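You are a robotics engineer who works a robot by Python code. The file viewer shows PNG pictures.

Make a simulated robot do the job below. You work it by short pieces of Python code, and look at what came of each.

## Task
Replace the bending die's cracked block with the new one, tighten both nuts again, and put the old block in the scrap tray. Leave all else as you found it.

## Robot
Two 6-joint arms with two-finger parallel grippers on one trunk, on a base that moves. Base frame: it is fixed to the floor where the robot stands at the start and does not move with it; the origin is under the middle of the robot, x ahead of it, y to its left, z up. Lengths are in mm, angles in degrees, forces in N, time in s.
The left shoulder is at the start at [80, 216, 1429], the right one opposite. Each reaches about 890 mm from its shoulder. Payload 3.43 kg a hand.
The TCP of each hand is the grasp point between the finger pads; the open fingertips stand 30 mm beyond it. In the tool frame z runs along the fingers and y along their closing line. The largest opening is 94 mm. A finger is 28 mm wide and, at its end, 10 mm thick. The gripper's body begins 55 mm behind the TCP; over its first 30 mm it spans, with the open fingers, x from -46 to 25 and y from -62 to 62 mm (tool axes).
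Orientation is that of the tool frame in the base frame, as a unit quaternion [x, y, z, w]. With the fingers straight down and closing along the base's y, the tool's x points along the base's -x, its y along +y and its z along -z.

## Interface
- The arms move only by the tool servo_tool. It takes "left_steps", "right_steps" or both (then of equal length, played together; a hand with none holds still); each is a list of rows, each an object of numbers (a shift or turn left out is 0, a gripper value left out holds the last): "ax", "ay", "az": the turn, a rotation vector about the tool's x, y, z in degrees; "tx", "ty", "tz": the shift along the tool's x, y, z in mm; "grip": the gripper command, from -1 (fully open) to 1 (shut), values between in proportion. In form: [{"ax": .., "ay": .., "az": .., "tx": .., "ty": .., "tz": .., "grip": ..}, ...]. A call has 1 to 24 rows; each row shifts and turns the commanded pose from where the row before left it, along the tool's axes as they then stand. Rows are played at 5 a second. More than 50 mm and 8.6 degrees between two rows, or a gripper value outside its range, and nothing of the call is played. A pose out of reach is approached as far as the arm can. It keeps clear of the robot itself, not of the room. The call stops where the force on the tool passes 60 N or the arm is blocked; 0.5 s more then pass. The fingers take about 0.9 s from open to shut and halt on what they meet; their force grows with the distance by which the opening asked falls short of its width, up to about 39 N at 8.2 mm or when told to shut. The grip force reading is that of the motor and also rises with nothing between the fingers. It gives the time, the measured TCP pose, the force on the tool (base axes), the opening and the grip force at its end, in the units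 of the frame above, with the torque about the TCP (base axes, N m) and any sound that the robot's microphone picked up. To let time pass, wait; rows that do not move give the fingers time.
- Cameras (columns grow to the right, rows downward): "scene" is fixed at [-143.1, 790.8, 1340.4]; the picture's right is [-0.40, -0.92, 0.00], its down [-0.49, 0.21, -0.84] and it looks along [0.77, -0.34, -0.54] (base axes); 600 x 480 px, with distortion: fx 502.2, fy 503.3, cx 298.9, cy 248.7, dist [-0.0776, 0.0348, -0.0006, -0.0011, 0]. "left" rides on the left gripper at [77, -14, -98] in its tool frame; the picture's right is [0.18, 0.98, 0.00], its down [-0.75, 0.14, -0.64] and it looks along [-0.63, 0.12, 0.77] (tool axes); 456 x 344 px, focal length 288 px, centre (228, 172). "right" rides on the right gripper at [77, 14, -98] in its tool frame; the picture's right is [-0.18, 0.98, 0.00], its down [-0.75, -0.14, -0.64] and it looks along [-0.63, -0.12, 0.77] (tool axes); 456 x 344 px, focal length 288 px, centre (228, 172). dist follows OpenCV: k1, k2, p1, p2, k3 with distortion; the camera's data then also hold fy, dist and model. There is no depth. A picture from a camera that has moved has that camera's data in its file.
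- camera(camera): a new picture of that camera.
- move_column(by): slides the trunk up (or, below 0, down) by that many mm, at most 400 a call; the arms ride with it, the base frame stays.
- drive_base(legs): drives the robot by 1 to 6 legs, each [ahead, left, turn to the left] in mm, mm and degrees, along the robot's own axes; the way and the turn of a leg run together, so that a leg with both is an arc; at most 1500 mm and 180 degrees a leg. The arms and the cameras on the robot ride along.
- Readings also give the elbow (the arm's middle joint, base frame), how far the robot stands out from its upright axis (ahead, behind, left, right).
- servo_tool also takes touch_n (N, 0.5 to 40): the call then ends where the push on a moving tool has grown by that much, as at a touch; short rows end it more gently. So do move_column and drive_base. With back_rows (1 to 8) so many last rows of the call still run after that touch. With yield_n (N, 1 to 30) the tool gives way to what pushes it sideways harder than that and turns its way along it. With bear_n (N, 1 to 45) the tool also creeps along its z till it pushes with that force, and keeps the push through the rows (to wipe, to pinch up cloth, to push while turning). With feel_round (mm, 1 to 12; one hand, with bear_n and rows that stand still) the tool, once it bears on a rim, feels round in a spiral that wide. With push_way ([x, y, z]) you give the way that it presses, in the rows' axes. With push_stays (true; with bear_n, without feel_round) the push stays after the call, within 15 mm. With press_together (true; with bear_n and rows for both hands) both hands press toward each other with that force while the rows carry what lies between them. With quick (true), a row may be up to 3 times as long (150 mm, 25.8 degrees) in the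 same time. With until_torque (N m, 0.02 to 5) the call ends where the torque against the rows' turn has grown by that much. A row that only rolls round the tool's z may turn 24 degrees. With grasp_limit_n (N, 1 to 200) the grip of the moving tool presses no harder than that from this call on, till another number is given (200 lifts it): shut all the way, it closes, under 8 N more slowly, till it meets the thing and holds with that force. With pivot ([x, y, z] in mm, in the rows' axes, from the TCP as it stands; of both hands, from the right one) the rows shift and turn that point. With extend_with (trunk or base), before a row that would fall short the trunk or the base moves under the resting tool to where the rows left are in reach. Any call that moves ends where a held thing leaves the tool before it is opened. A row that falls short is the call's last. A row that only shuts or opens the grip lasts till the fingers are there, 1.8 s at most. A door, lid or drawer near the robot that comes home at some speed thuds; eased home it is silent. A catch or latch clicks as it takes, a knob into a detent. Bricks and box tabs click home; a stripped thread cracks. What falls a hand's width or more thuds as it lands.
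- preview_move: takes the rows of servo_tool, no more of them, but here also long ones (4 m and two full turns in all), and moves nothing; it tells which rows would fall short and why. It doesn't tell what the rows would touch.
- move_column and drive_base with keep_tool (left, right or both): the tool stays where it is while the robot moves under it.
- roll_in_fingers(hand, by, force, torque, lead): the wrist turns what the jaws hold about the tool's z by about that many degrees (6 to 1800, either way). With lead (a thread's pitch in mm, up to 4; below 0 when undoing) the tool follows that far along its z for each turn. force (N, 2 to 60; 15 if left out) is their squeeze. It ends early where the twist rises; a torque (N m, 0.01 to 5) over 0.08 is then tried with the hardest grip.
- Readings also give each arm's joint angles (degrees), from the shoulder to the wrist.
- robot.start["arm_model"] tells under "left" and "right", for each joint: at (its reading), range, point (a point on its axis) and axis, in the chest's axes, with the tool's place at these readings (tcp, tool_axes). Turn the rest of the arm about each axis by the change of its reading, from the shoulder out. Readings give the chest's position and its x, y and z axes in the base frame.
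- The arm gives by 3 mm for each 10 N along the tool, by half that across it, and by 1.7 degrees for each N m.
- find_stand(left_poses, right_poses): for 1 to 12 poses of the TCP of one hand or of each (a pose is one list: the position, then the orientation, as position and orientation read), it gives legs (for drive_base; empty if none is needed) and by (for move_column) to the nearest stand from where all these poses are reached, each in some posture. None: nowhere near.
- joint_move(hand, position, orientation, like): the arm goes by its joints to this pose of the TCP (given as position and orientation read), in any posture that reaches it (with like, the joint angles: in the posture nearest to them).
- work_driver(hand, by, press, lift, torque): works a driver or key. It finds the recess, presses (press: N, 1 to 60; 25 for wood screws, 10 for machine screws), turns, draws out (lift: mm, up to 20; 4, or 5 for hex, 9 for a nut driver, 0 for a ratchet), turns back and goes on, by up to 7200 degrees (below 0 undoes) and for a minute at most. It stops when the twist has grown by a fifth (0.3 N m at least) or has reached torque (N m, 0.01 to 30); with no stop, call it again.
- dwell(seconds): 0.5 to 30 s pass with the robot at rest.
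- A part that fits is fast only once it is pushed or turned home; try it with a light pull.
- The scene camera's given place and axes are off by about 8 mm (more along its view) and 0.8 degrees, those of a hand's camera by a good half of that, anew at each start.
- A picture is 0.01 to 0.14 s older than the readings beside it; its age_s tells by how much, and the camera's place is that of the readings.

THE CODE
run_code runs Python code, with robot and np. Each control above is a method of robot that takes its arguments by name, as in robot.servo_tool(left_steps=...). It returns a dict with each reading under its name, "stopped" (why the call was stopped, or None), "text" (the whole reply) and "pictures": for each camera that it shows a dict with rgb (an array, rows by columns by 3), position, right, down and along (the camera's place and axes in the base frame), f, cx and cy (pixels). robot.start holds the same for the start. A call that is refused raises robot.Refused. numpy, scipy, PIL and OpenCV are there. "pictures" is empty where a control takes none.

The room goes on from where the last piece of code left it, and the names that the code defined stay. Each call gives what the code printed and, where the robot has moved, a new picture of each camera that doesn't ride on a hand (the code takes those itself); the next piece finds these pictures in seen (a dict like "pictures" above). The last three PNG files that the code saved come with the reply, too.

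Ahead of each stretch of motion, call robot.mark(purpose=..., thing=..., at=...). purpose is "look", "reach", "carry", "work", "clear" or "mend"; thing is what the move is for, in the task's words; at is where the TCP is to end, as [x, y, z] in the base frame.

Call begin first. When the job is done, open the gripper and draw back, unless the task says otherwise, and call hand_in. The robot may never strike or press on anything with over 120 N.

Request:
begin()

```text
The code runs in /workdir/runs/start0.
time_s: 0.0
left_position: [345.8, 519.9, 966.4]
left_orientation: [0.0, 1.0, 0.001, 0.0]
left_force: [-0.5, -0.1, -0.5]
left_ft_torque: [-0.03, 0.02, 0.02]
left_gripper_width: 93.8
left_grip_force: 0.1
left_joint angles: [48.9, 9.8, 0.0, 103.8, 0.0, -113.6, -48.9]
left_elbow: [144.1, 291.5, 1077.8]
right_position: [530.1, 20.1, 990.6]
right_orientation: [0.0, 1.0, 0.0, 0.0]
right_force: [0.2, -0.4, 0.4]
right_ft_torque: [-0.04, 0.02, -0.01]
right_gripper_width: 93.8
right_grip_force: 0.0
right_joint angles: [-27.5, 26.9, 0.0, 82.9, 0.0, -109.8, 27.5]
right_elbow: [256.3, -125.0, 1121.8]
trunk travel left (down, up): [-761.0, 79.0]
robot x, y, heading: [-4.0, -0.9, 0.0]
stands out: [582.0, 332.0, 582.0, 310.0]
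chest position: [1.0, 0.6, 1428.9]
chest axes: [[1.0, 0.0, -0.0002], [0.0, 1.0, -0.0001], [0.0002, 0.0001, 1.0]]
at 0 s; pictures: scene
```

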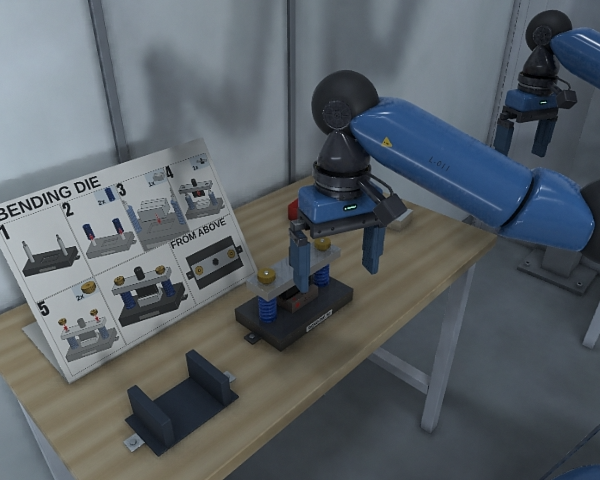

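```python
from PIL import Image
import json
print(robot.start.keys())
print(robot.start['arm_model'])
pics={}
for c in ['scene','left','right']:
    r=robot.camera(camera=c)
    p=r['pictures'][c]
    pics[c]=p
    print(c,{k:v for k,v in p.items() if k!='rgb'})
    im=Image.fromarray(p['rgb']); im=im.resize((im.width*2,im.height*2),Image.LANCZOS); im.save(f'{c}0.png')
```

```text
dict_keys(['stopped', 'text', 'time_s', 'left_position', 'left_orientation', 'left_force', 'left_ft_torque', 'left_gripper_width', 'left_grip_force', 'left_joint angles', 'left_elbow', 'right_position', 'right_orientation', 'right_force', 'right_ft_torque', 'right_gripper_width', 'right_grip_force', 'right_joint angles', 'right_elbow', 'trunk travel left (down, up)', 'robot x, y, heading', 'stands out', 'chest position', 'chest axes', 'pictures', 'arm_model'])
{'left': {'at': [48.91, 9.83, 0.0, 103.75, 0.01, -113.57, -48.87], 'range': [[-107.0, 107.0], [-66.0, 124.0], [0.0, 0.0], [2.0, 147.0], [-164.0, 164.0], [-115.0, 115.0], [-172.0, 172.0]], 'point': [[79.7, 215.5, 102.1], [79.7, 215.5, 0.3], [91.9, 229.5, -106.9], [144.4, 289.6, -350.5], [215.4, 371.0, -343.8], [345.4, 520.1, -257.3], [345.5, 520.1, -327.3]], 'axis': [[-0.0002, -0.0001, 1.0], [0.7536, -0.6573, 0.0001], [0.0, 0.0, 0.0], [0.7536, -0.6573, 0.0001], [-0.6023, -0.6907, -0.4003], [0.7536, -0.6574, 0.0003], [-0.0005, -0.0001, 1.0]], 'slides': [False, False, False, False, False, False, False], 'tcp': [345.5, 520.1, -462.3], 'tool_axes': [[-1.0, -0.0006, -0.0005], [-0.0006, 1.0, 0.0001], [0.0005, 0.0001, -1.0]]}, 'right': {'at': [-27.46, 26.86, 0.0, 82.91, 0.0, -109.77, 27.46], 'range': [[-107.0, 107.0], [-66.0, 124.0], [0.0, 0.0], [2.0, 147.0], [-164.0, 164.0], [-115.0, 115.0], [-172.0, 172.0]], 'point': [[79.7, -215.8, 102.1], [79.7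, -215.8, 0.2], [123.3, -193.1, -96.8], [254.4, -125.0, -306.4], [350.3, -75.2, -306.8], [530.6, 18.5, -233.7], [530.7, 18.5, -303.7]], 'axis': [[0.0002, 0.0001, -1.0], [0.4611, -0.8874, 0.0], [0.0, 0.0, 0.0], [0.4611, -0.8874, 0.0], [0.835, 0.4339, 0.3384], [0.4611, -0.8874, 0.0], [0.0002, 0.0001, -1.0]], 'slides': [False, False, False, False, False, False, False], 'tcp': [530.7, 18.5, -438.7], 'tool_axes': [[-1.0, 0.0, -0.0002], [0.0, 1.0, 0.0001], [0.0002, 0.0001, -1.0]]}}
scene {'position': array([-143.1,  790.8, 1340.4]), 'right': array([-0.3999, -0.9166,  0.    ]), 'down': array([-0.4917,  0.2145, -0.8439]), 'along': array([ 0.7735, -0.3375, -0.5364]), 'f': 502.2, 'cx': 298.9, 'cy': 248.7, 'fy': 503.3, 'dist': array([-0.0776,  0.0348, -0.0006, -0.0011,  0.    ]), 'model': 'radial', 'age_s': 0.075}
left {'position': array([ 270.4,  505.2, 1062. ]), 'right': array([-1.830e-01,  9.831e-01,  4.000e-04]), 'down': array([0.7532, 0.14  , 0.6429]), 'along': array([ 0.6319,  0.1179, -0.7661]), 'f': 287.6, 'cx': 228.0, 'cy': 172.0, 'age_s': 0.079}
right {'position': array([ 453.4,   34.6, 1086.2]), 'right': array([1.850e-01, 9.827e-01, 9.000e-04]), 'down': array([ 0.7523, -0.1423,  0.6432]), 'along': array([ 0.6323, -0.1183, -0.7657]), 'f': 287.6, 'cx': 228.0, 'cy': 172.0, 'age_s': 0.086}
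at 0 s; pictures: scene0.png, left0.png, right0.png
```

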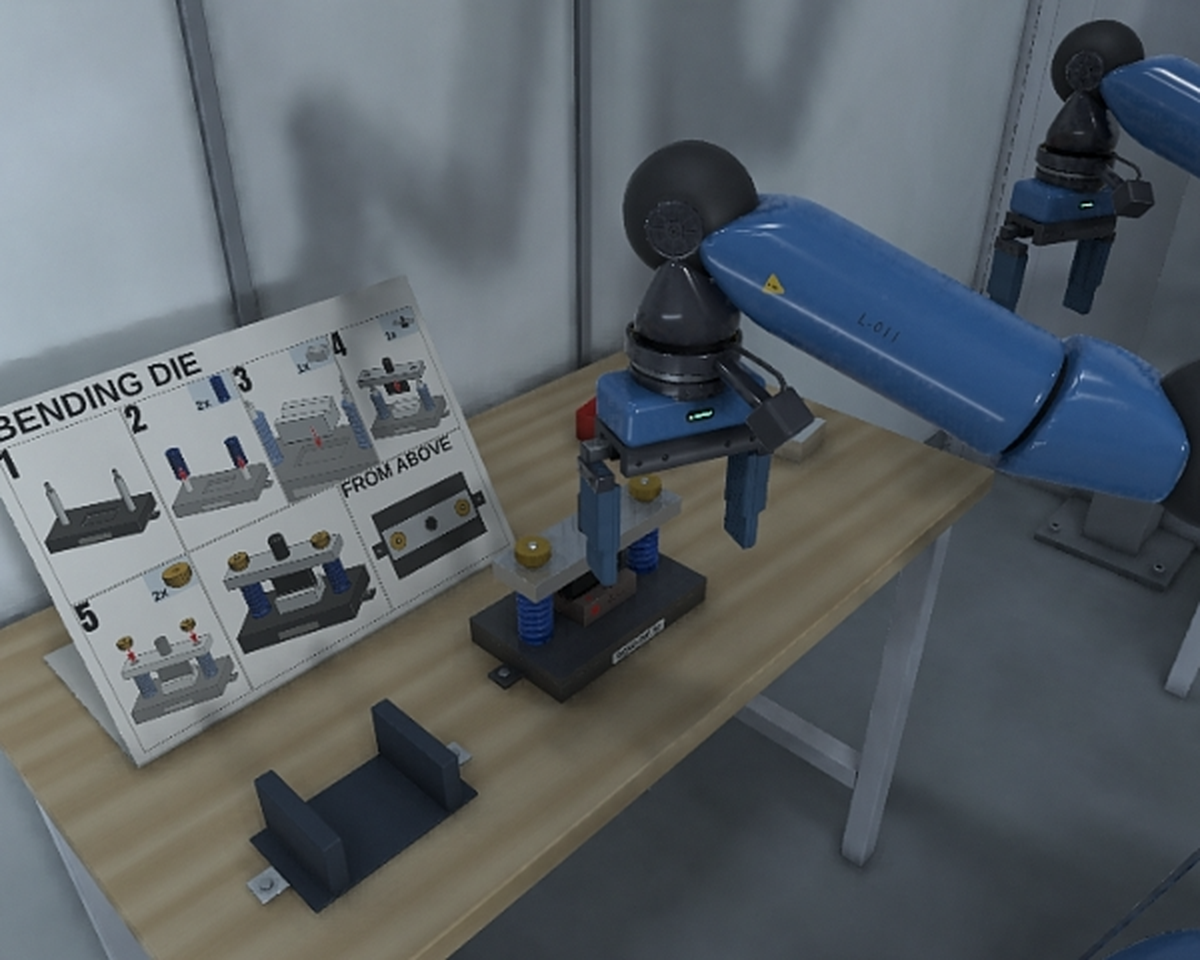

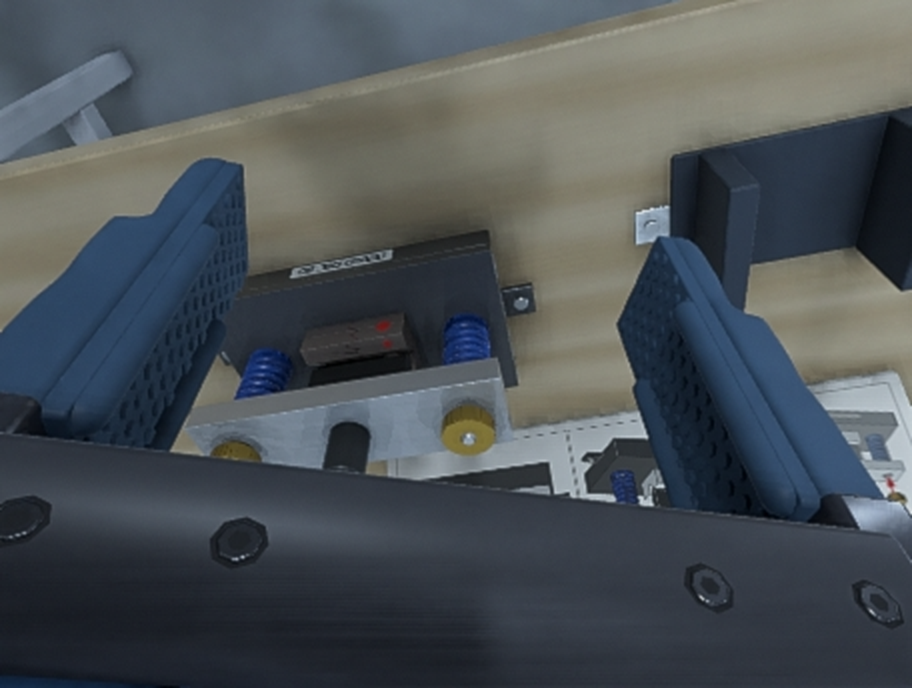

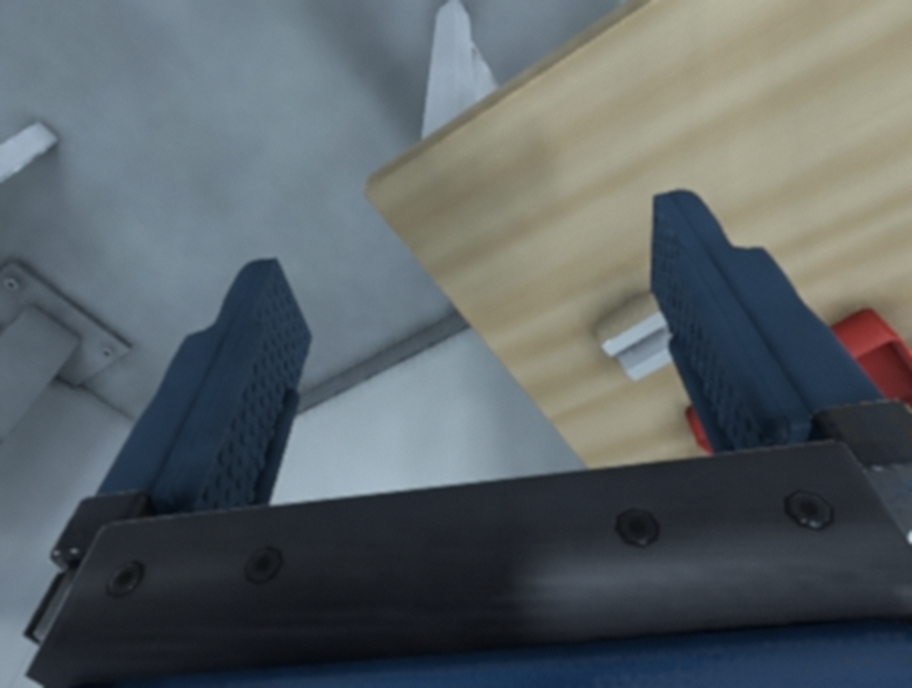

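```python
def crop(p,box,s,name):
    im=Image.fromarray(p['rgb'] if isinstance(p,dict) else p).crop(box); im=im.resize((int(im.width*s),int(im.height*s)),Image.BICUBIC); im.save(name)
# average several still pictures for less grain
def avg(c,n=8):
    ps=[robot.camera(camera=c)['pictures'][c] for i in range(n)]
    p=dict(ps[-1]); p['rgb']=np.mean([q['rgb'].astype(float) for q in ps],0).round().astype(np.uint8); return p
S0=avg('scene');L0=avg('left');R0=avg('right')
crop(S0,(0,130,270,390),4.5,'a.png')
crop(S0,(220,190,430,370),6,'b.png')
crop(L0,(80,100,290,250),6,'c.png')
```

```text
at 0 s; pictures: a.png, b.png, c.png
```

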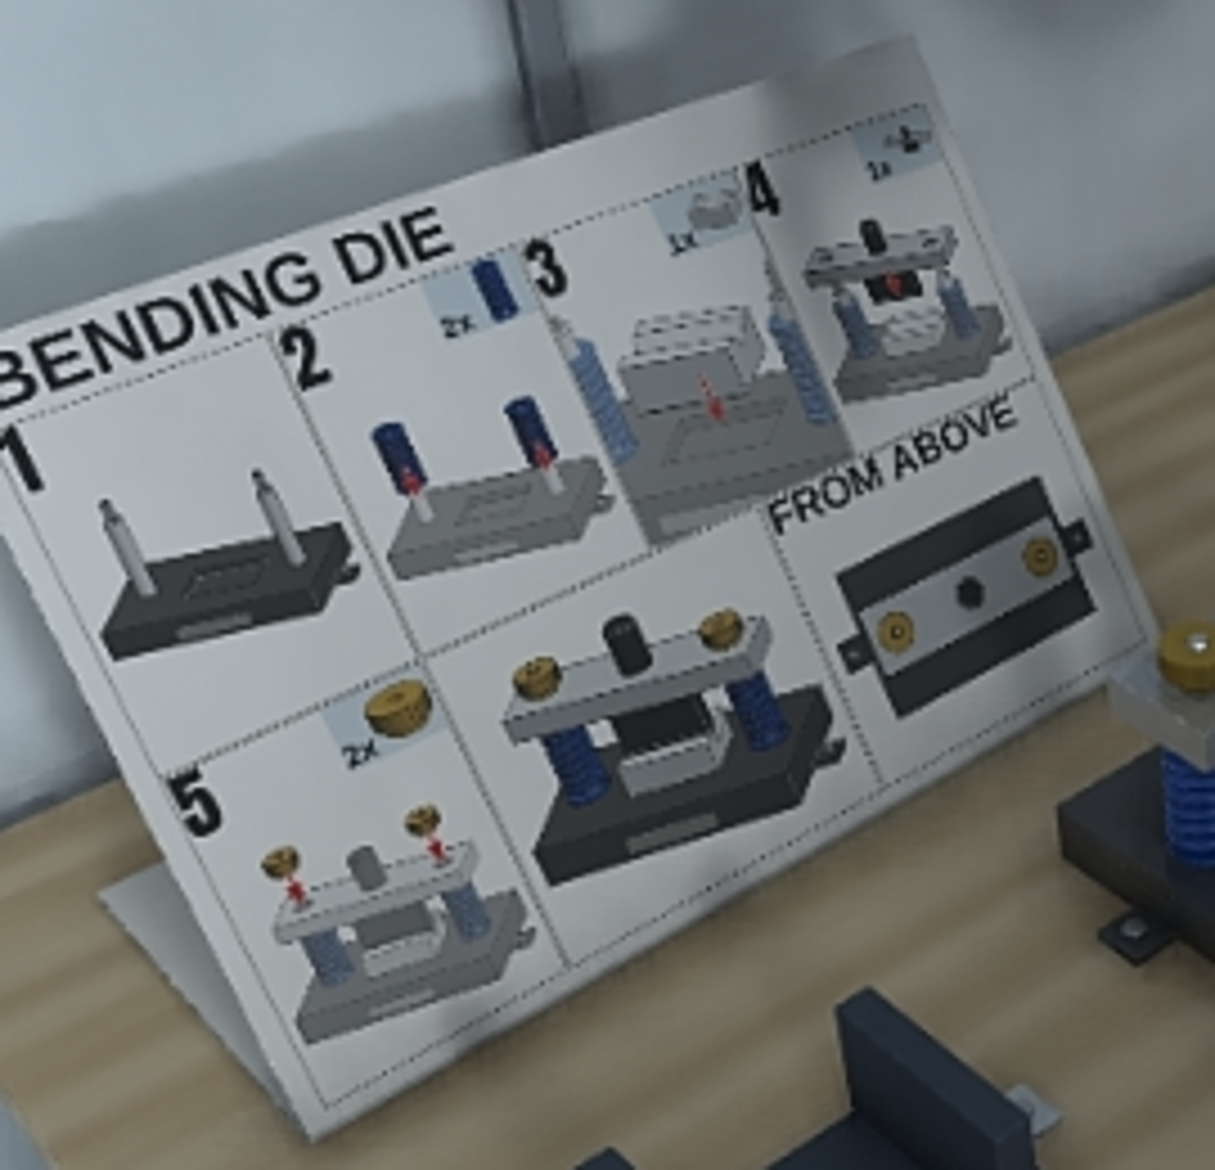

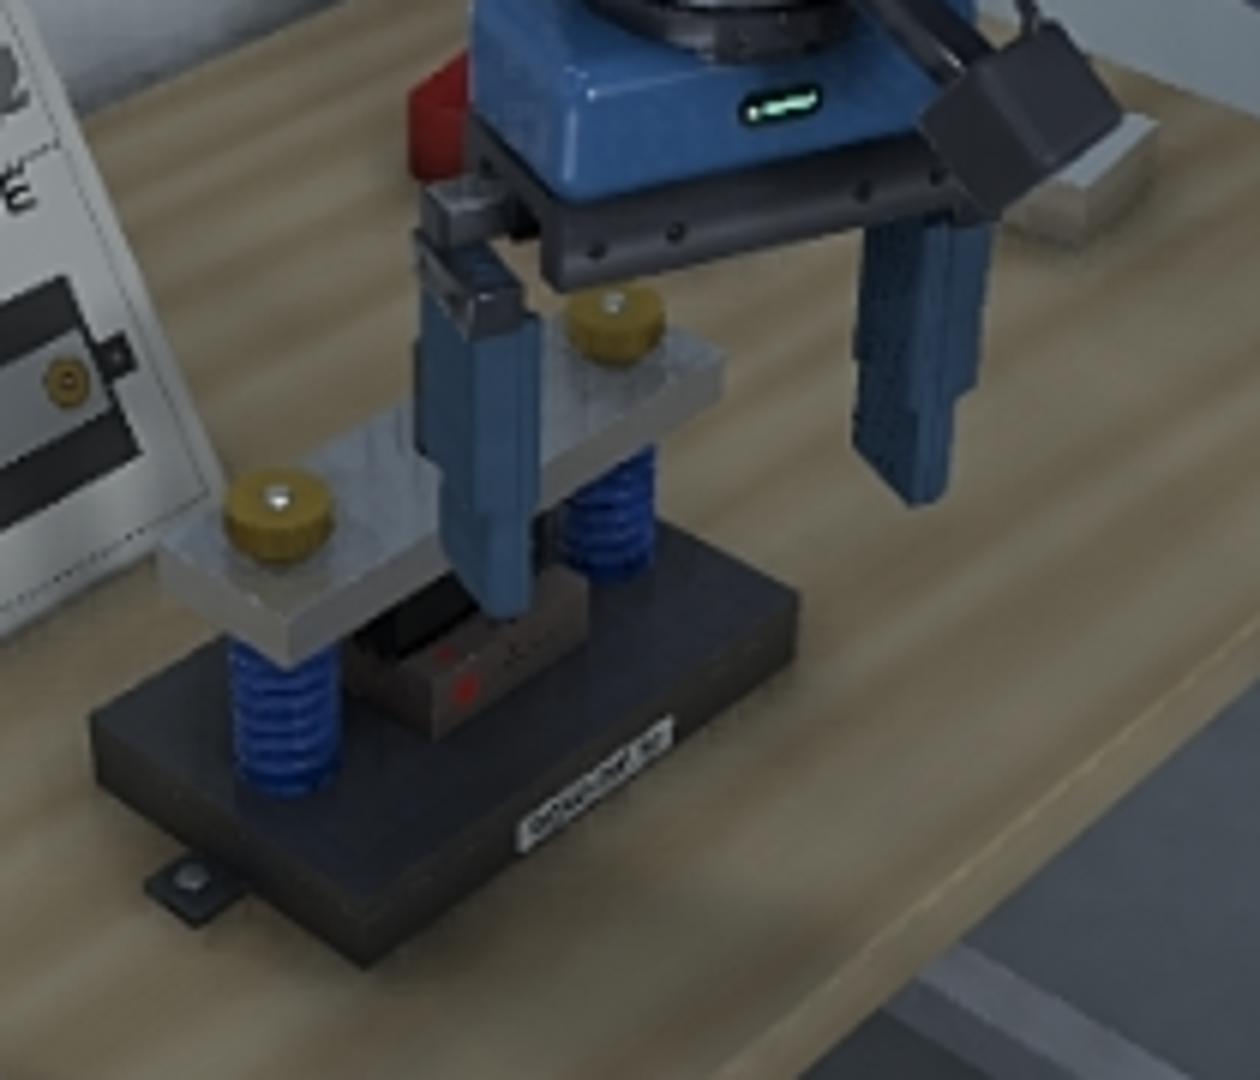

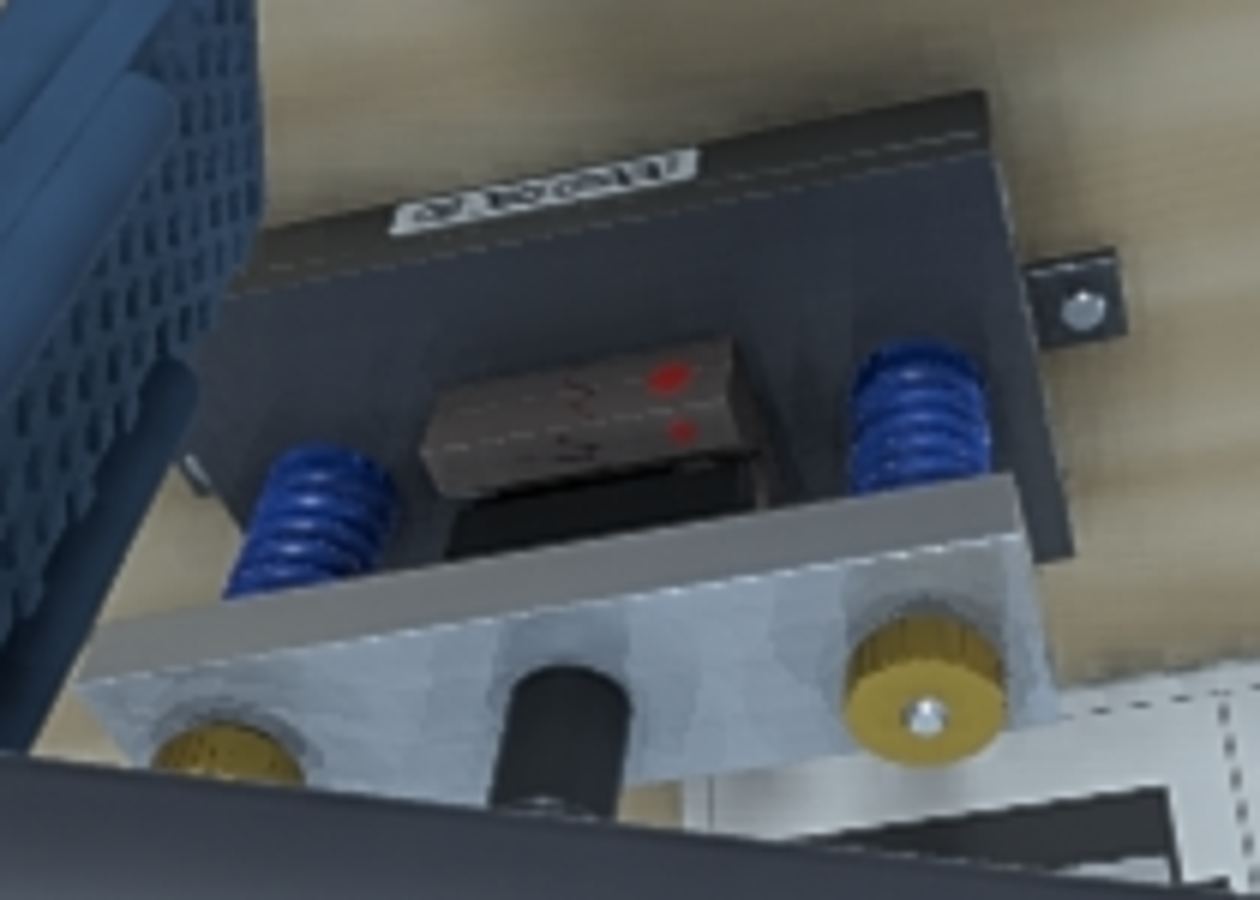

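```python
import cv2
from scipy.spatial.transform import Rotation as Rot
from scipy.optimize import least_squares
np.set_printoptions(precision=2,suppress=True,linewidth=150)
def Kof(p): return np.array([[p['f'],0,p['cx']],[0,p.get('fy',p['f']),p['cy']],[0,0,1.]])
def Rof(p):
    M=np.array([p['right'],p['down'],p['along']],float); U,_,Vt=np.linalg.svd(M); return U@Vt
def ray(p,uv):
    d=p.get('dist',np.zeros(5))
    xy=cv2.undistortPoints(np.array([[uv]],float),Kof(p),np.array(d,float))[0,0]
    v=Rof(p).T@np.array([xy[0],xy[1],1.]); return np.array(p['position'],float),v/np.linalg.norm(v)
def proj(p,X):
    X=np.atleast_2d(np.array(X,float)); Xc=(X-p['position'])@Rof(p).T
    uv,_=cv2.projectPoints(Xc,np.zeros(3),np.zeros(3),Kof(p),np.array(p.get('dist',np.zeros(5)),float)); return uv[:,0]
def onz(p,uv,z):
    o,v=ray(p,uv); return o+v*(z-o[2])/v[2]
def tri(*obs):
    A=np.zeros((3,3));b=np.zeros(3)
    for p,uv in obs:
        o,v=ray(p,uv);M=np.eye(3)-np.outer(v,v);A+=M;b+=M@o
    X=np.linalg.solve(A,b)
    return X,[np.linalg.norm(np.cross(X-ray(p,uv)[0],ray(p,uv)[1])) for p,uv in obs]
def cs(x,y,box=(220,190),s=6): return (box[0]+(x+.5)/s-.5,box[1]+(y+.5)/s-.5)
b=lambda x,y:cs(x,y); c=lambda x,y:cs(x,y,(80,100))
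pairs={'studL':(b(279,496),c(926,716)),'tab screw':(b(192,877),c(1083,310)),'base FL bottom':(b(365,968),c(986,90)),
'base FL top':(b(365,912),c(990,150)),'plate FL top':(b(288,622),c(1025,532)),'plate FL bot':(b(288,668),c(1010,474)),'plate FR top':(b(724,355),c(78,688)),
'plate BL top':(b(158,545),c(1060,718)),'base BL top':(b(90,716),c(1074,556)),'red dot':(b(466,690),c(670,378)),'red dot top':(b(447,655),c(683,432)),'blk FL bot':(b(435,738),c(731,338)),
'label L':(b(520,850),c(697,150))}
for k,(u,v) in pairs.items():
    print(k,*tri((S0,u),(L0,v)))
```

```text
studL [524.31 559.77 842.08] [np.float64(2.7657060444891957), np.float64(2.7657060444894506)]
tab screw [505.08 597.5  725.95] [np.float64(3.8951022144489684), np.float64(3.895102214448824)]
base FL bottom [452.9  562.47 722.37] [np.float64(3.777688389739499), np.float64(3.77768838973945)]
base FL top [454.71 562.28 743.35] [np.float64(2.7264459048309635), np.float64(2.726445904830985)]
plate FL top [485.91 571.59 827.73] [np.float64(2.7799462284229333), np.float64(2.7799462284230003)]
plate FL bot [489.03 570.69 808.61] [np.float64(3.248037064865555), np.float64(3.248037064865631)]
plate FR top [582.08 384.63 812.23] [np.float64(2.404628109084345), np.float64(2.4046281090843222)]
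plate BL top [540.31 592.04 823.72] [np.float64(2.5451687985648843), np.float64(2.545168798564755)]
base BL top [567.61 609.16 744.65] [np.float64(3.231817986882433), np.float64(3.2318179868822137)]
red dot [519.23 502.21 756.56] [np.float64(3.6912779157049864), np.float64(3.691277915705082)]
red dot top [524.94 506.49 767.52] [np.float64(3.323320406857366), np.float64(3.323320406857549)]
blk FL bot [513.76 514.76 745.81] [np.float64(3.8513336461355983), np.float64(3.851333646135763)]
label L [477.72 501.71 725.81] [np.float64(4.001166972897017), np.float64(4.001166972896959)]
at 0 s; pictures: none, as the robot has not moved
```

```python
h=lambda x,y:(x/2-.25,y/2-.25)
for k,uv in {'table corner R front':(993,472),'front edge':(420,958),'back':(625,354),'back2':(0,628),'left edge':(150,958),'left edge2':(0,740),
 'rest base FL':(318,910),'rest base FR':(477,793),'rest base BL':(249,841),'card FL':(139,768),'card back':(44,660),'newblk bottom':(800,460),'tray':(580,438)}.items():
    print(k,onz(S0,h(*uv),720))
for k,uv in {'table corner':(366,192),'front edge':(655,0),'side':(585,467),'new blk':(597,330),'tray':(868,310),'tray2':(686,412)}.items():
    print('R',k,onz(R0,h(*uv),720))
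for k,uv in {'front':(0,178),'front2':(720,0),'rest FR':(671,157),'rest bolt':(651,226)}.items():
    print('L',k,onz(L0,h(*uv),720))
crop(R0,(280,120,456,250),7,'a.png')
crop(S0,(110,330,250,470),8,'b.png')
crop(L0,(300,40,456,170),7,'c.png')
```

```text
table corner R front [613.04 -62.75 720.  ]
front edge [268.8  742.48 720.  ]
back [1100.7   204.73  720.  ]
back2 [ 767.94 1029.84  720.  ]
left edge [339.48 912.54 720.  ]
left edge2 [ 603.25 1020.36  720.  ]
rest base FL [333.31 799.15 720.  ]
rest base FR [391.27 662.37 720.  ]
rest base BL [413.89 836.27 720.  ]
card FL [524.01 910.58 720.  ]
card back [699.88 987.78 720.  ]
newblk bottom [731.7  138.69 720.  ]
tray [890.53 365.18 720.  ]
R table corner [611.28 -57.39 720.  ]
R front edge [531.54 132.   720.  ]
R side [939.26  75.93 720.  ]
R new blk [761.9   93.31 720.  ]
R tray [781.29 304.96 720.  ]
R tray2 [875.11 171.09 720.  ]
L front [471.18 252.82 720.  ]
L front2 [299.22 649.17 720.  ]
L rest FR [381.94 659.09 720.  ]
L rest bolt [428.33 665.67 720.  ]
at 0 s; pictures: a.png, b.png, c.png
```

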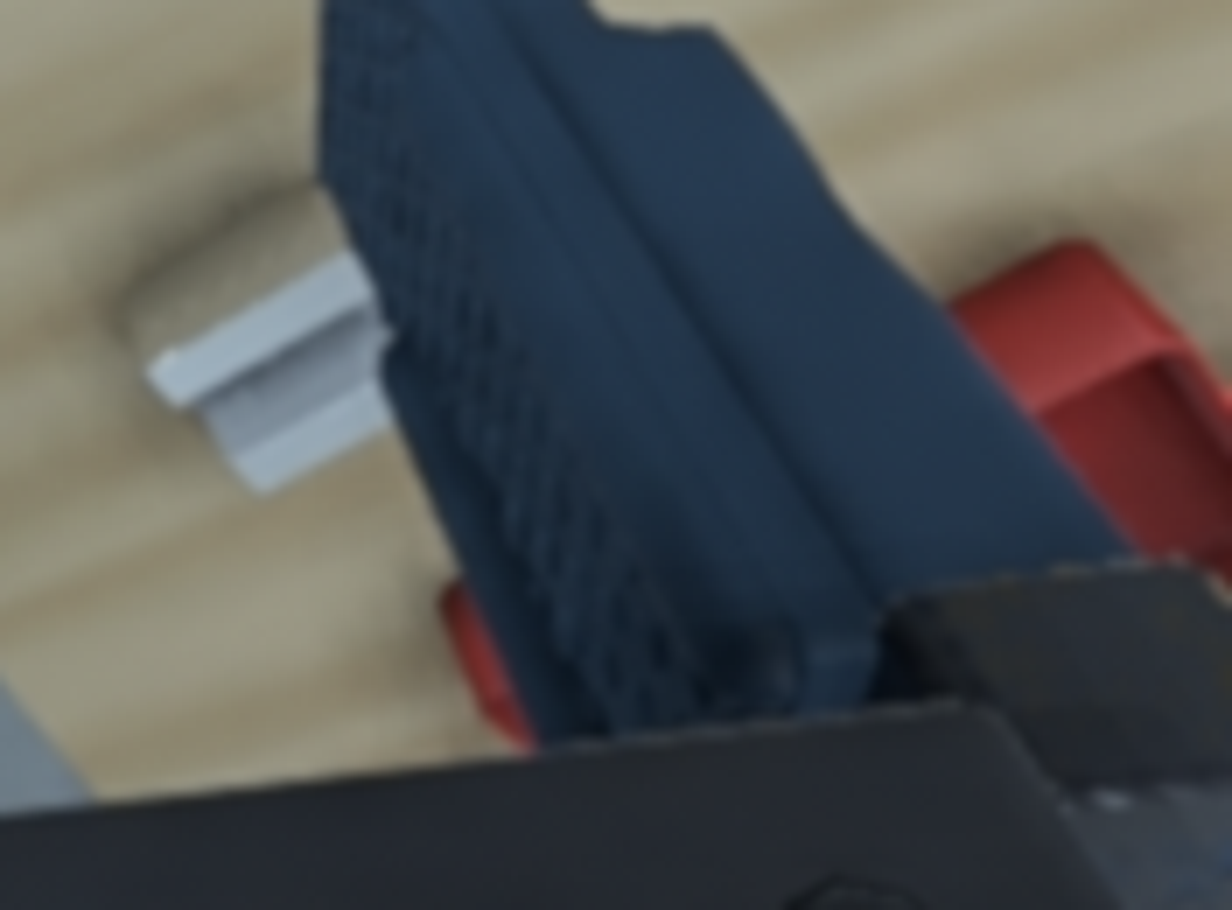

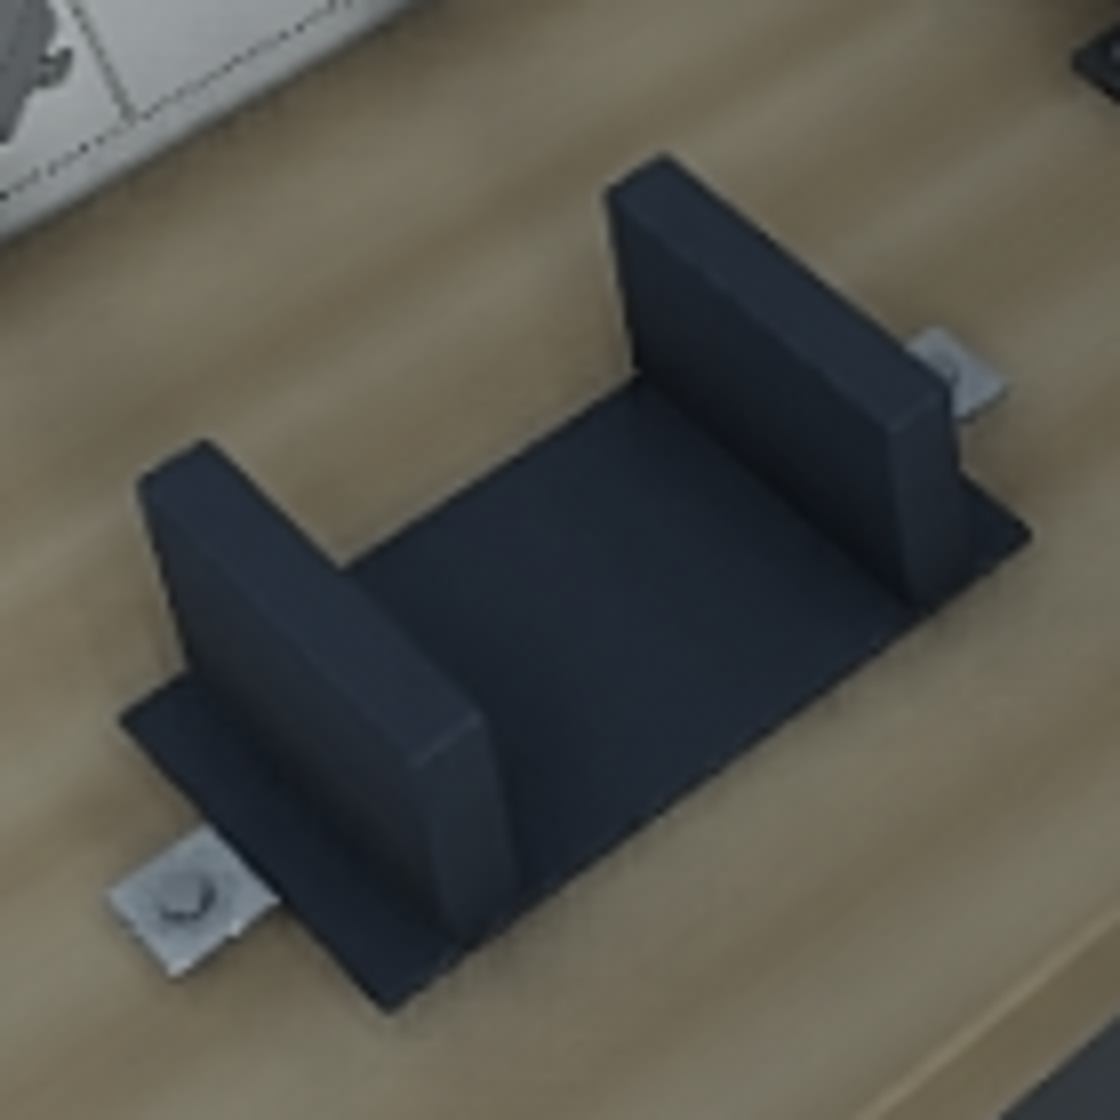

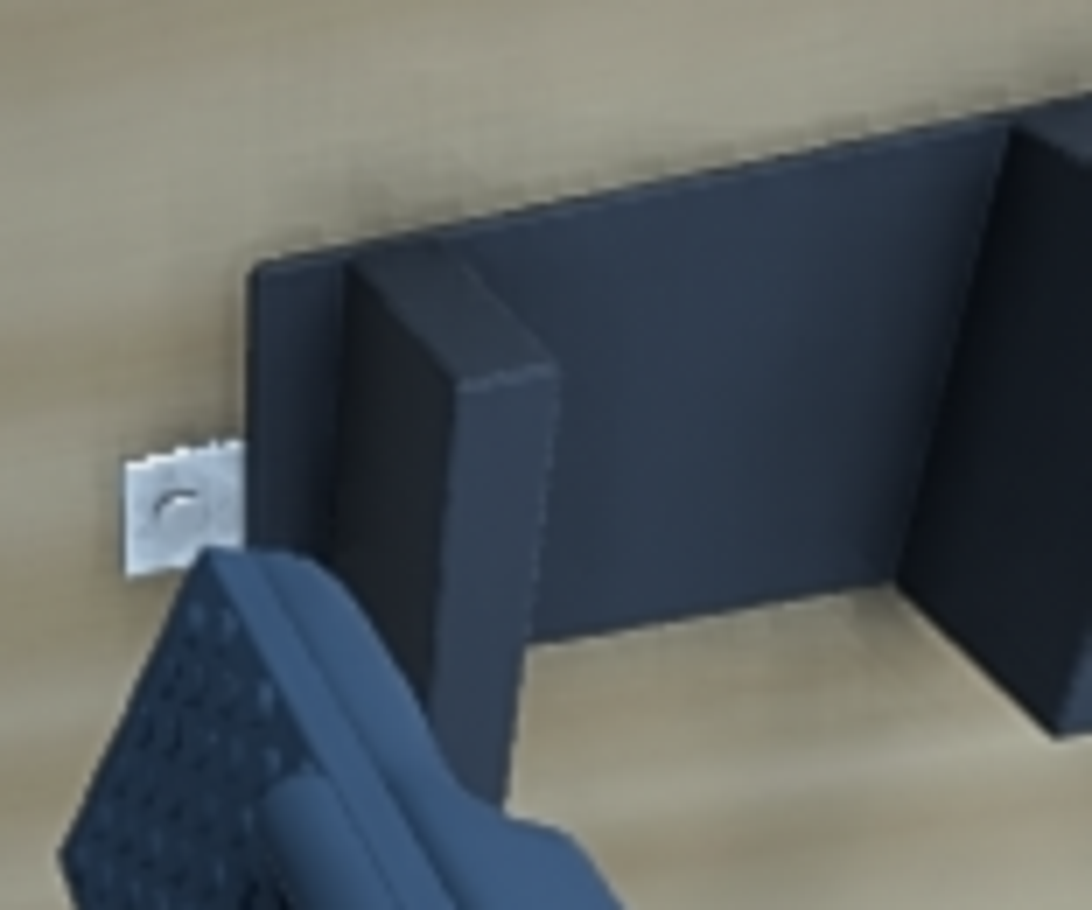

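```python
TH=np.radians(23.1); U=np.array([np.cos(TH),np.sin(TH),0]); W=np.array([-np.sin(TH),np.cos(TH),0]); Z=np.array([0,0,1.])
def uw(u,w,z): return u*U+w*W+z*Z
def touw(p): return np.array([p@U,p@W,p[2]])
def Rdown(yaw): return Rot.from_euler('z',yaw,degrees=True)*Rot.from_quat([0,1,0,0])
for k,X in {'studL':(524.3,559.8,842),'studR':onz(S0,b(614,302),842),'trayFL':onz(R0,h(868,310),720),'trayFR':onz(R0,h(686,412),750),
  'nb1':onz(R0,cs(148,372,(280,120),7),750),'nb2':onz(R0,cs(262,495,(280,120),7),750),'nb3':onz(R0,cs(350,255,(280,120),7),750),'cardR':onz(S0,h(517,545),720)}.items(): print(k,np.array(X),touw(np.array(X)))
def margins(sh,tcp):
    d=tcp+[0,0,205]-sh; r=np.hypot(d[0],d[1]); L=np.linalg.norm(d)
    if L>684: return 684-L,0
    el=np.degrees(np.arctan2(d[2],r)+np.arccos((319.7**2+L*L-364.3**2)/(2*319.7*L)))
    return 684-L,18.4-el
Lt=[(700,303,858),(700,303,900),(700,228,865),(700,228,930),(665,480,930),(620,380,752)]
Rt=[(700,153,858),(700,153,900),(700,228,778),(700,228,900),(755,-170,755),(885,-97,758),(885,-97,830),(620,60,752)]
best=[]
for u0 in (180,200,220,240):
  for w0 in range(60,260,20):
    for dh in range(-10,30,4):
      for zs in (1330,1350,1370,1390,1410,1429):
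        hd=TH+np.radians(dh); f=np.array([np.cos(hd),np.sin(hd),0]); l=np.array([-f[1],f[0],0]); c0=uw(u0,w0,zs)
        m=[margins(c0+80*f+216*l,uw(*t)) for t in Lt]+[margins(c0+80*f-216*l,uw(*t)) for t in Rt]
        m=np.array(m); best.append((min(m[:,0].min()/3,m[:,1].min()),u0,w0,dh,zs,m[:,0].min(),m[:,1].min()))
best.sort(reverse=True)
for u0 in (180,200,220,240):
    print(np.array([x for x in best if x[1]==u0][:4]))
q=list(Rdown(23.1).as_quat()); q2=list(Rdown(113.1).as_quat())
print(robot.find_stand(left_poses=[list(uw(*t))+q for t in Lt],right_poses=[list(uw(*t))+q for t in Rt]))
```

```text
studL [524.3 559.8 842. ] [701.89 309.21 842.  ]
studR [586.54 424.67 842.  ] [706.13 160.5  842.  ]
trayFL [781.29 304.96 720.  ] [838.29 -26.02 720.  ]
trayFR [840.56 159.9  750.  ] [ 835.9 -182.7  750. ]
nb1 [753.1   91.73 750.  ] [ 728.71 -211.09  750.  ]
nb2 [795.57 116.63 750.  ] [ 777.54 -204.86  750.  ]
nb3 [728.59 133.92 750.  ] [ 722.72 -162.67  750.  ]
cardR [700.19 518.04 720.  ] [847.29 201.79 720.  ]
[[   3.02  180.     60.     26.   1370.      9.07    4.36]
 [   2.94  180.     80.     26.   1370.      8.83    3.7 ]
 [   2.67  180.    100.     26.   1370.      8.      3.13]
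 [   2.2   180.    120.     26.   1370.      6.59    2.64]]
[[   4.35  200.     60.     22.   1370.     15.7     4.35]
 [   4.12  200.     60.     26.   1390.     12.37    6.87]
 [   4.05  200.     80.     26.   1390.     12.14    6.29]
 [   3.77  200.    100.     26.   1390.     11.31    5.81]]
[[   6.27  220.     80.     22.   1390.     18.88    6.27]
 [   6.26  220.     60.     22.   1390.     18.78    6.88]
 [   6.11  220.     60.     26.   1390.     27.69    6.11]
 [   5.7   220.    100.     22.   1390.     18.38    5.7 ]]
[[   9.    240.     60.     26.   1410.     29.26    9.  ]
 [   8.59  240.     80.     26.   1410.     29.02    8.59]
 [   8.27  240.    100.     26.   1410.     28.16    8.27]
 [   8.04  240.    120.     26.   1410.     26.7     8.04]]
{'stopped': None, 'text': 'legs: [[300.0, 300.0, 0.0], [0.0, 0.0, 30.0]]\nby: 0.0', 'legs': [[300.0, 300.0, 0.0], [0.0, 0.0, 30.0]], 'by': 0.0, 'pictures': {}}
at 0 s; pictures: scene
```

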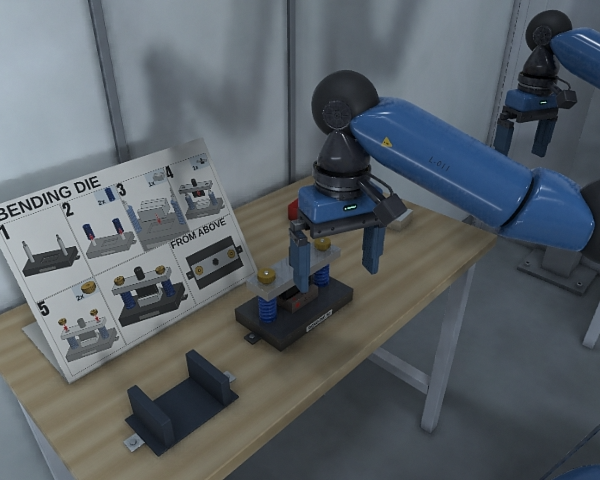

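```python
print('leg',touw(onz(S0,h(855,862),0)), touw(onz(R0,h(450,0),0)), touw(onz(L0,h(128,62),0)))
Lt=[(702,309,858),(702,309,900),(704,235,860),(704,235,925),(665,480,925),(600,340,752)]
Rt=[(706,160,858),(706,160,900),(704,235,778),(704,235,900),(750,-170,755),(885,-100,758),(885,-100,830),(640,60,752)]
for u0,w0,dh,zs in [(260,100,14,1400),(260,100,18,1400),(270,100,18,1429),(280,100,18,1429),(280,100,14,1429),(280,80,14,1429),(290,100,14,1429),(300,100,12,1429)]:
    hd=TH+np.radians(dh); f=np.array([np.cos(hd),np.sin(hd),0]); l=np.array([-f[1],f[0],0]); c0=uw(u0,w0,zs)
    m=np.array([margins(c0+80*f+216*l,uw(*t)) for t in Lt]+[margins(c0+80*f-216*l,uw(*t)) for t in Rt])
    print(u0,w0,dh,zs,c0);print(m.T.round(0))
crop(S0,(480,400,600,480),6,'a.png')
```

```text
leg [ 582.17 -243.72    0.  ] [ 570.14 -250.93    0.  ] [ 580.56 -245.06    0.  ]
260 100 14 1400 [ 199.92  193.99 1400.  ]
[[148. 173. 140. 177. 194. 141. 159. 184.  69. 144. 110.  24.  69. 154.]
 [ 16.   9.  16.   5.   4.  33.  15.   8.  33.  11.  33.  44.  27.  33.]]
260 100 18 1400 [ 199.92  193.99 1400.  ]
[[135. 160. 127. 164. 182. 131. 171. 197.  80. 157. 116.  33.  79. 162.]
 [ 17.   9.  17.   6.   5.  33.  15.   7.  32.  10.  33.  41.  26.  33.]]
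270 100 18 1429 [ 209.12  197.91 1429.  ]
[[124. 151. 117. 156. 174. 113. 157. 185.  65. 146. 100.  20.  69. 142.]
 [ 21.  14.  22.  10.   9.  38.  20.  12.  38.  14.  38.  48.  30.  38.]]
280 100 18 1429 [ 218.32  201.84 1429.  ]
[[132. 159. 124. 164. 181. 119. 162. 191.  69. 151. 105.  27.  76. 146.]
 [ 21.  13.  21.  10.   9.  38.  19.  12.  37.  14.  38.  46.  29.  39.]]
280 100 14 1429 [ 218.32  201.84 1429.  ]
[[144. 171. 136. 177. 193. 127. 151. 179.  59. 139.  99.  18.  67. 138.]
 [ 20.  13.  20.   9.   8.  38.  20.  12.  38.  15.  38.  49.  31.  38.]]
280 80 14 1429 [ 226.16  183.44 1429.  ]
[[144. 172. 139. 180. 186. 127. 141. 169.  48. 127. 102.  18.  67. 132.]
 [ 20.  13.  20.   9.   8.  38.  20.  13.  40.  16.  38.  49.  31.  38.]]
290 100 14 1429 [ 227.51  205.76 1429.  ]
[[151. 179. 143. 185. 200. 133. 156. 185.  63. 144. 105.  26.  74. 142.]
 [ 20.  12.  20.   8.   8.  38.  20.  12.  38.  14.  38.  47.  30.  38.]]
300 100 12 1429 [ 236.71  209.68 1429.  ]
[[164. 193. 156. 199. 212. 142. 156. 184.  62. 143. 107.  28.  77. 142.]
 [ 19.  12.  19.   8.   7.  38.  20.  12.  38.  14.  38.  46.  29.  38.]]
at 0 s; pictures: a.png
```

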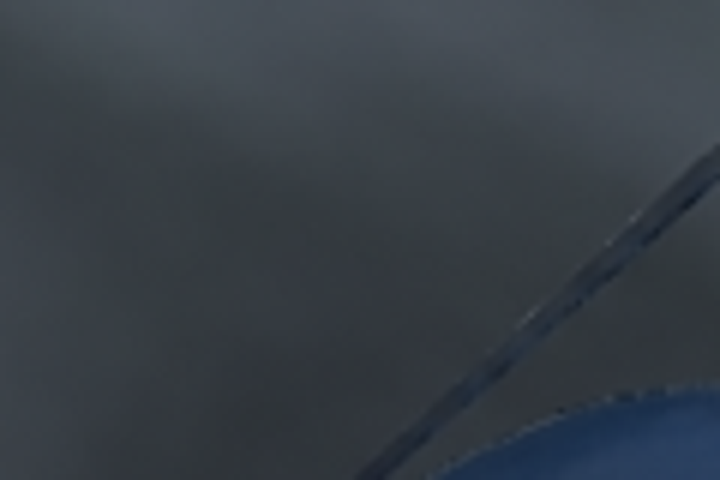

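```python
robot.mark(purpose="reach",thing="bending die's right nut",at=[610,540,990])
r=robot.drive_base(legs=[[275,120,38]])
print(r['text'])
def snap(c,name=None,s=2,n=4):
    p=avg(c,n)
    if name:
        im=Image.fromarray(p['rgb']); im.resize((im.width*s,im.height*s),Image.BICUBIC).save(name)
    return p
L1=snap('left','a.png');R1=snap('right','b.png');S1=snap('scene','c.png')
```

```text
time_s: 2.9
left_position: [178.4, 825.1, 964.2]
left_orientation: [-0.321, 0.947, -0.001, -0.001]
left_force: [0.0, 0.1, -0.1]
left_ft_torque: [0.0, -0.02, 0.03]
left_gripper_width: 93.8
left_grip_force: 0.0
left_joint angles: [48.9, 9.9, 0.0, 103.6, 0.0, -113.5, -48.9]
left_elbow: [156.8, 515.3, 1078.3]
right_position: [630.4, 540.1, 988.3]
right_orientation: [-0.32, 0.947, -0.002, -0.002]
right_force: [0.3, 0.9, 0.7]
right_ft_torque: [-0.02, -0.03, 0.0]
right_gripper_width: 93.8
right_grip_force: 0.1
right_joint angles: [-27.5, 26.9, 0.0, 82.8, 0.0, -109.8, 27.5]
right_elbow: [499.6, 254.5, 1124.3]
trunk travel left (down, up): [-761.0, 79.0]
robot x, y, heading: [221.6, 197.5, 37.2]
stands out: [585.0, 396.0, 584.0, 381.0]
chest position: [219.9, 202.2, 1430.3]
chest axes: [[0.7939, 0.608, -0.0021], [-0.608, 0.7939, -0.0012], [0.001, 0.0022, 1.0]]
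at 3 s; pictures: scene, a.png, b.png, c.png
```

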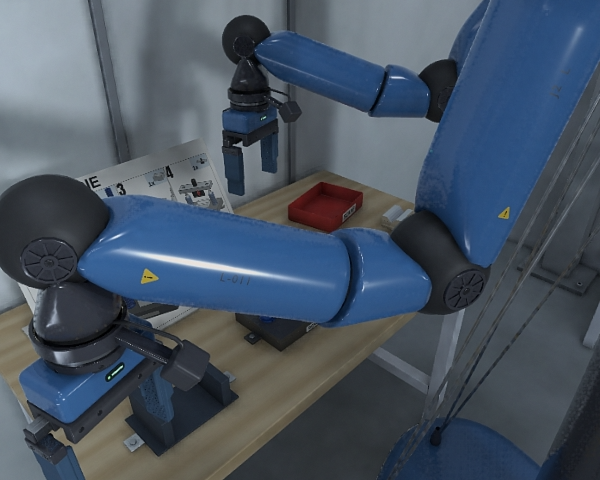

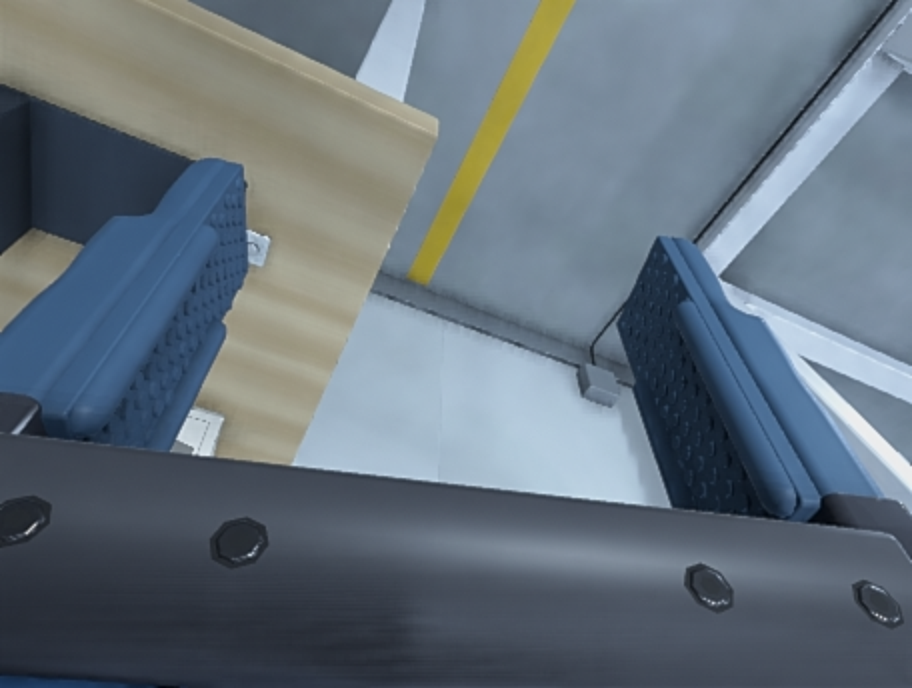

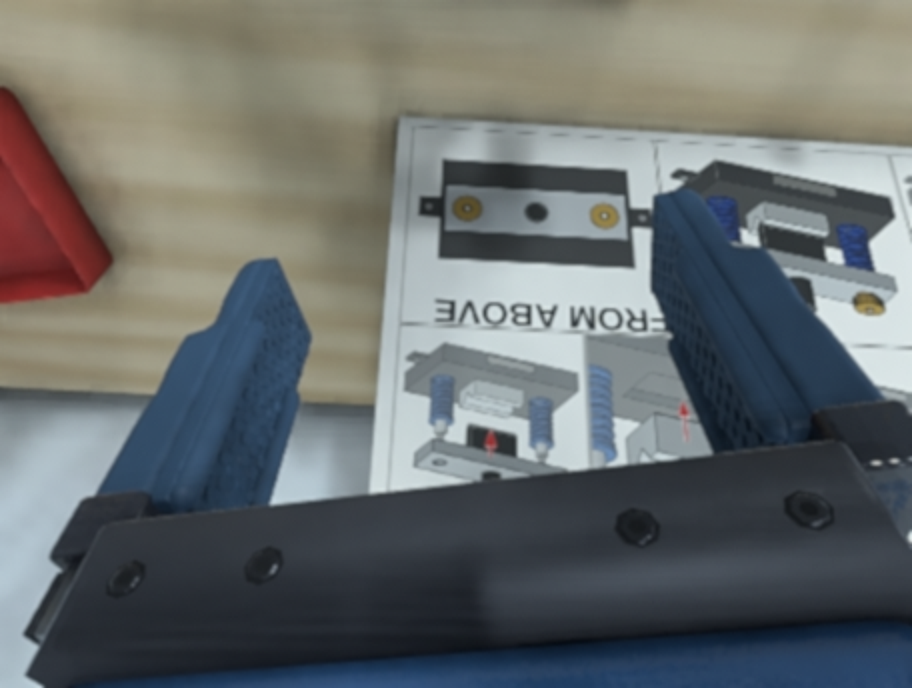

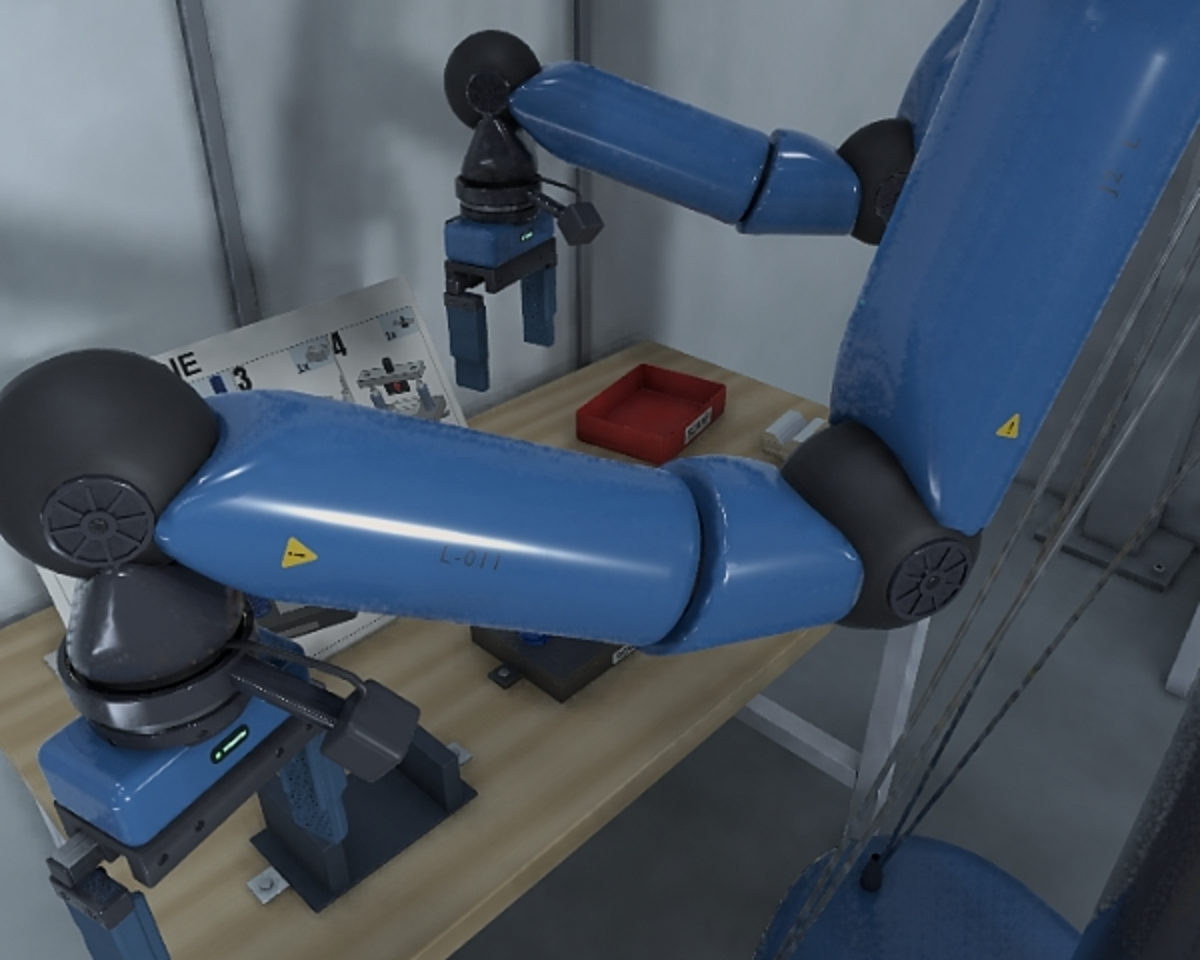

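```python
im=Image.fromarray(R1['rgb']).crop((185,55,456,250)).rotate(180); im.resize((im.width*5,im.height*5),Image.BICUBIC).save('a.png')
crop(S1,(275,165,425,245),8,'b.png')
crop(S1,(205,70,320,205),8,'c.png')
```

```text
at 3 s; pictures: a.png, b.png, c.png
```

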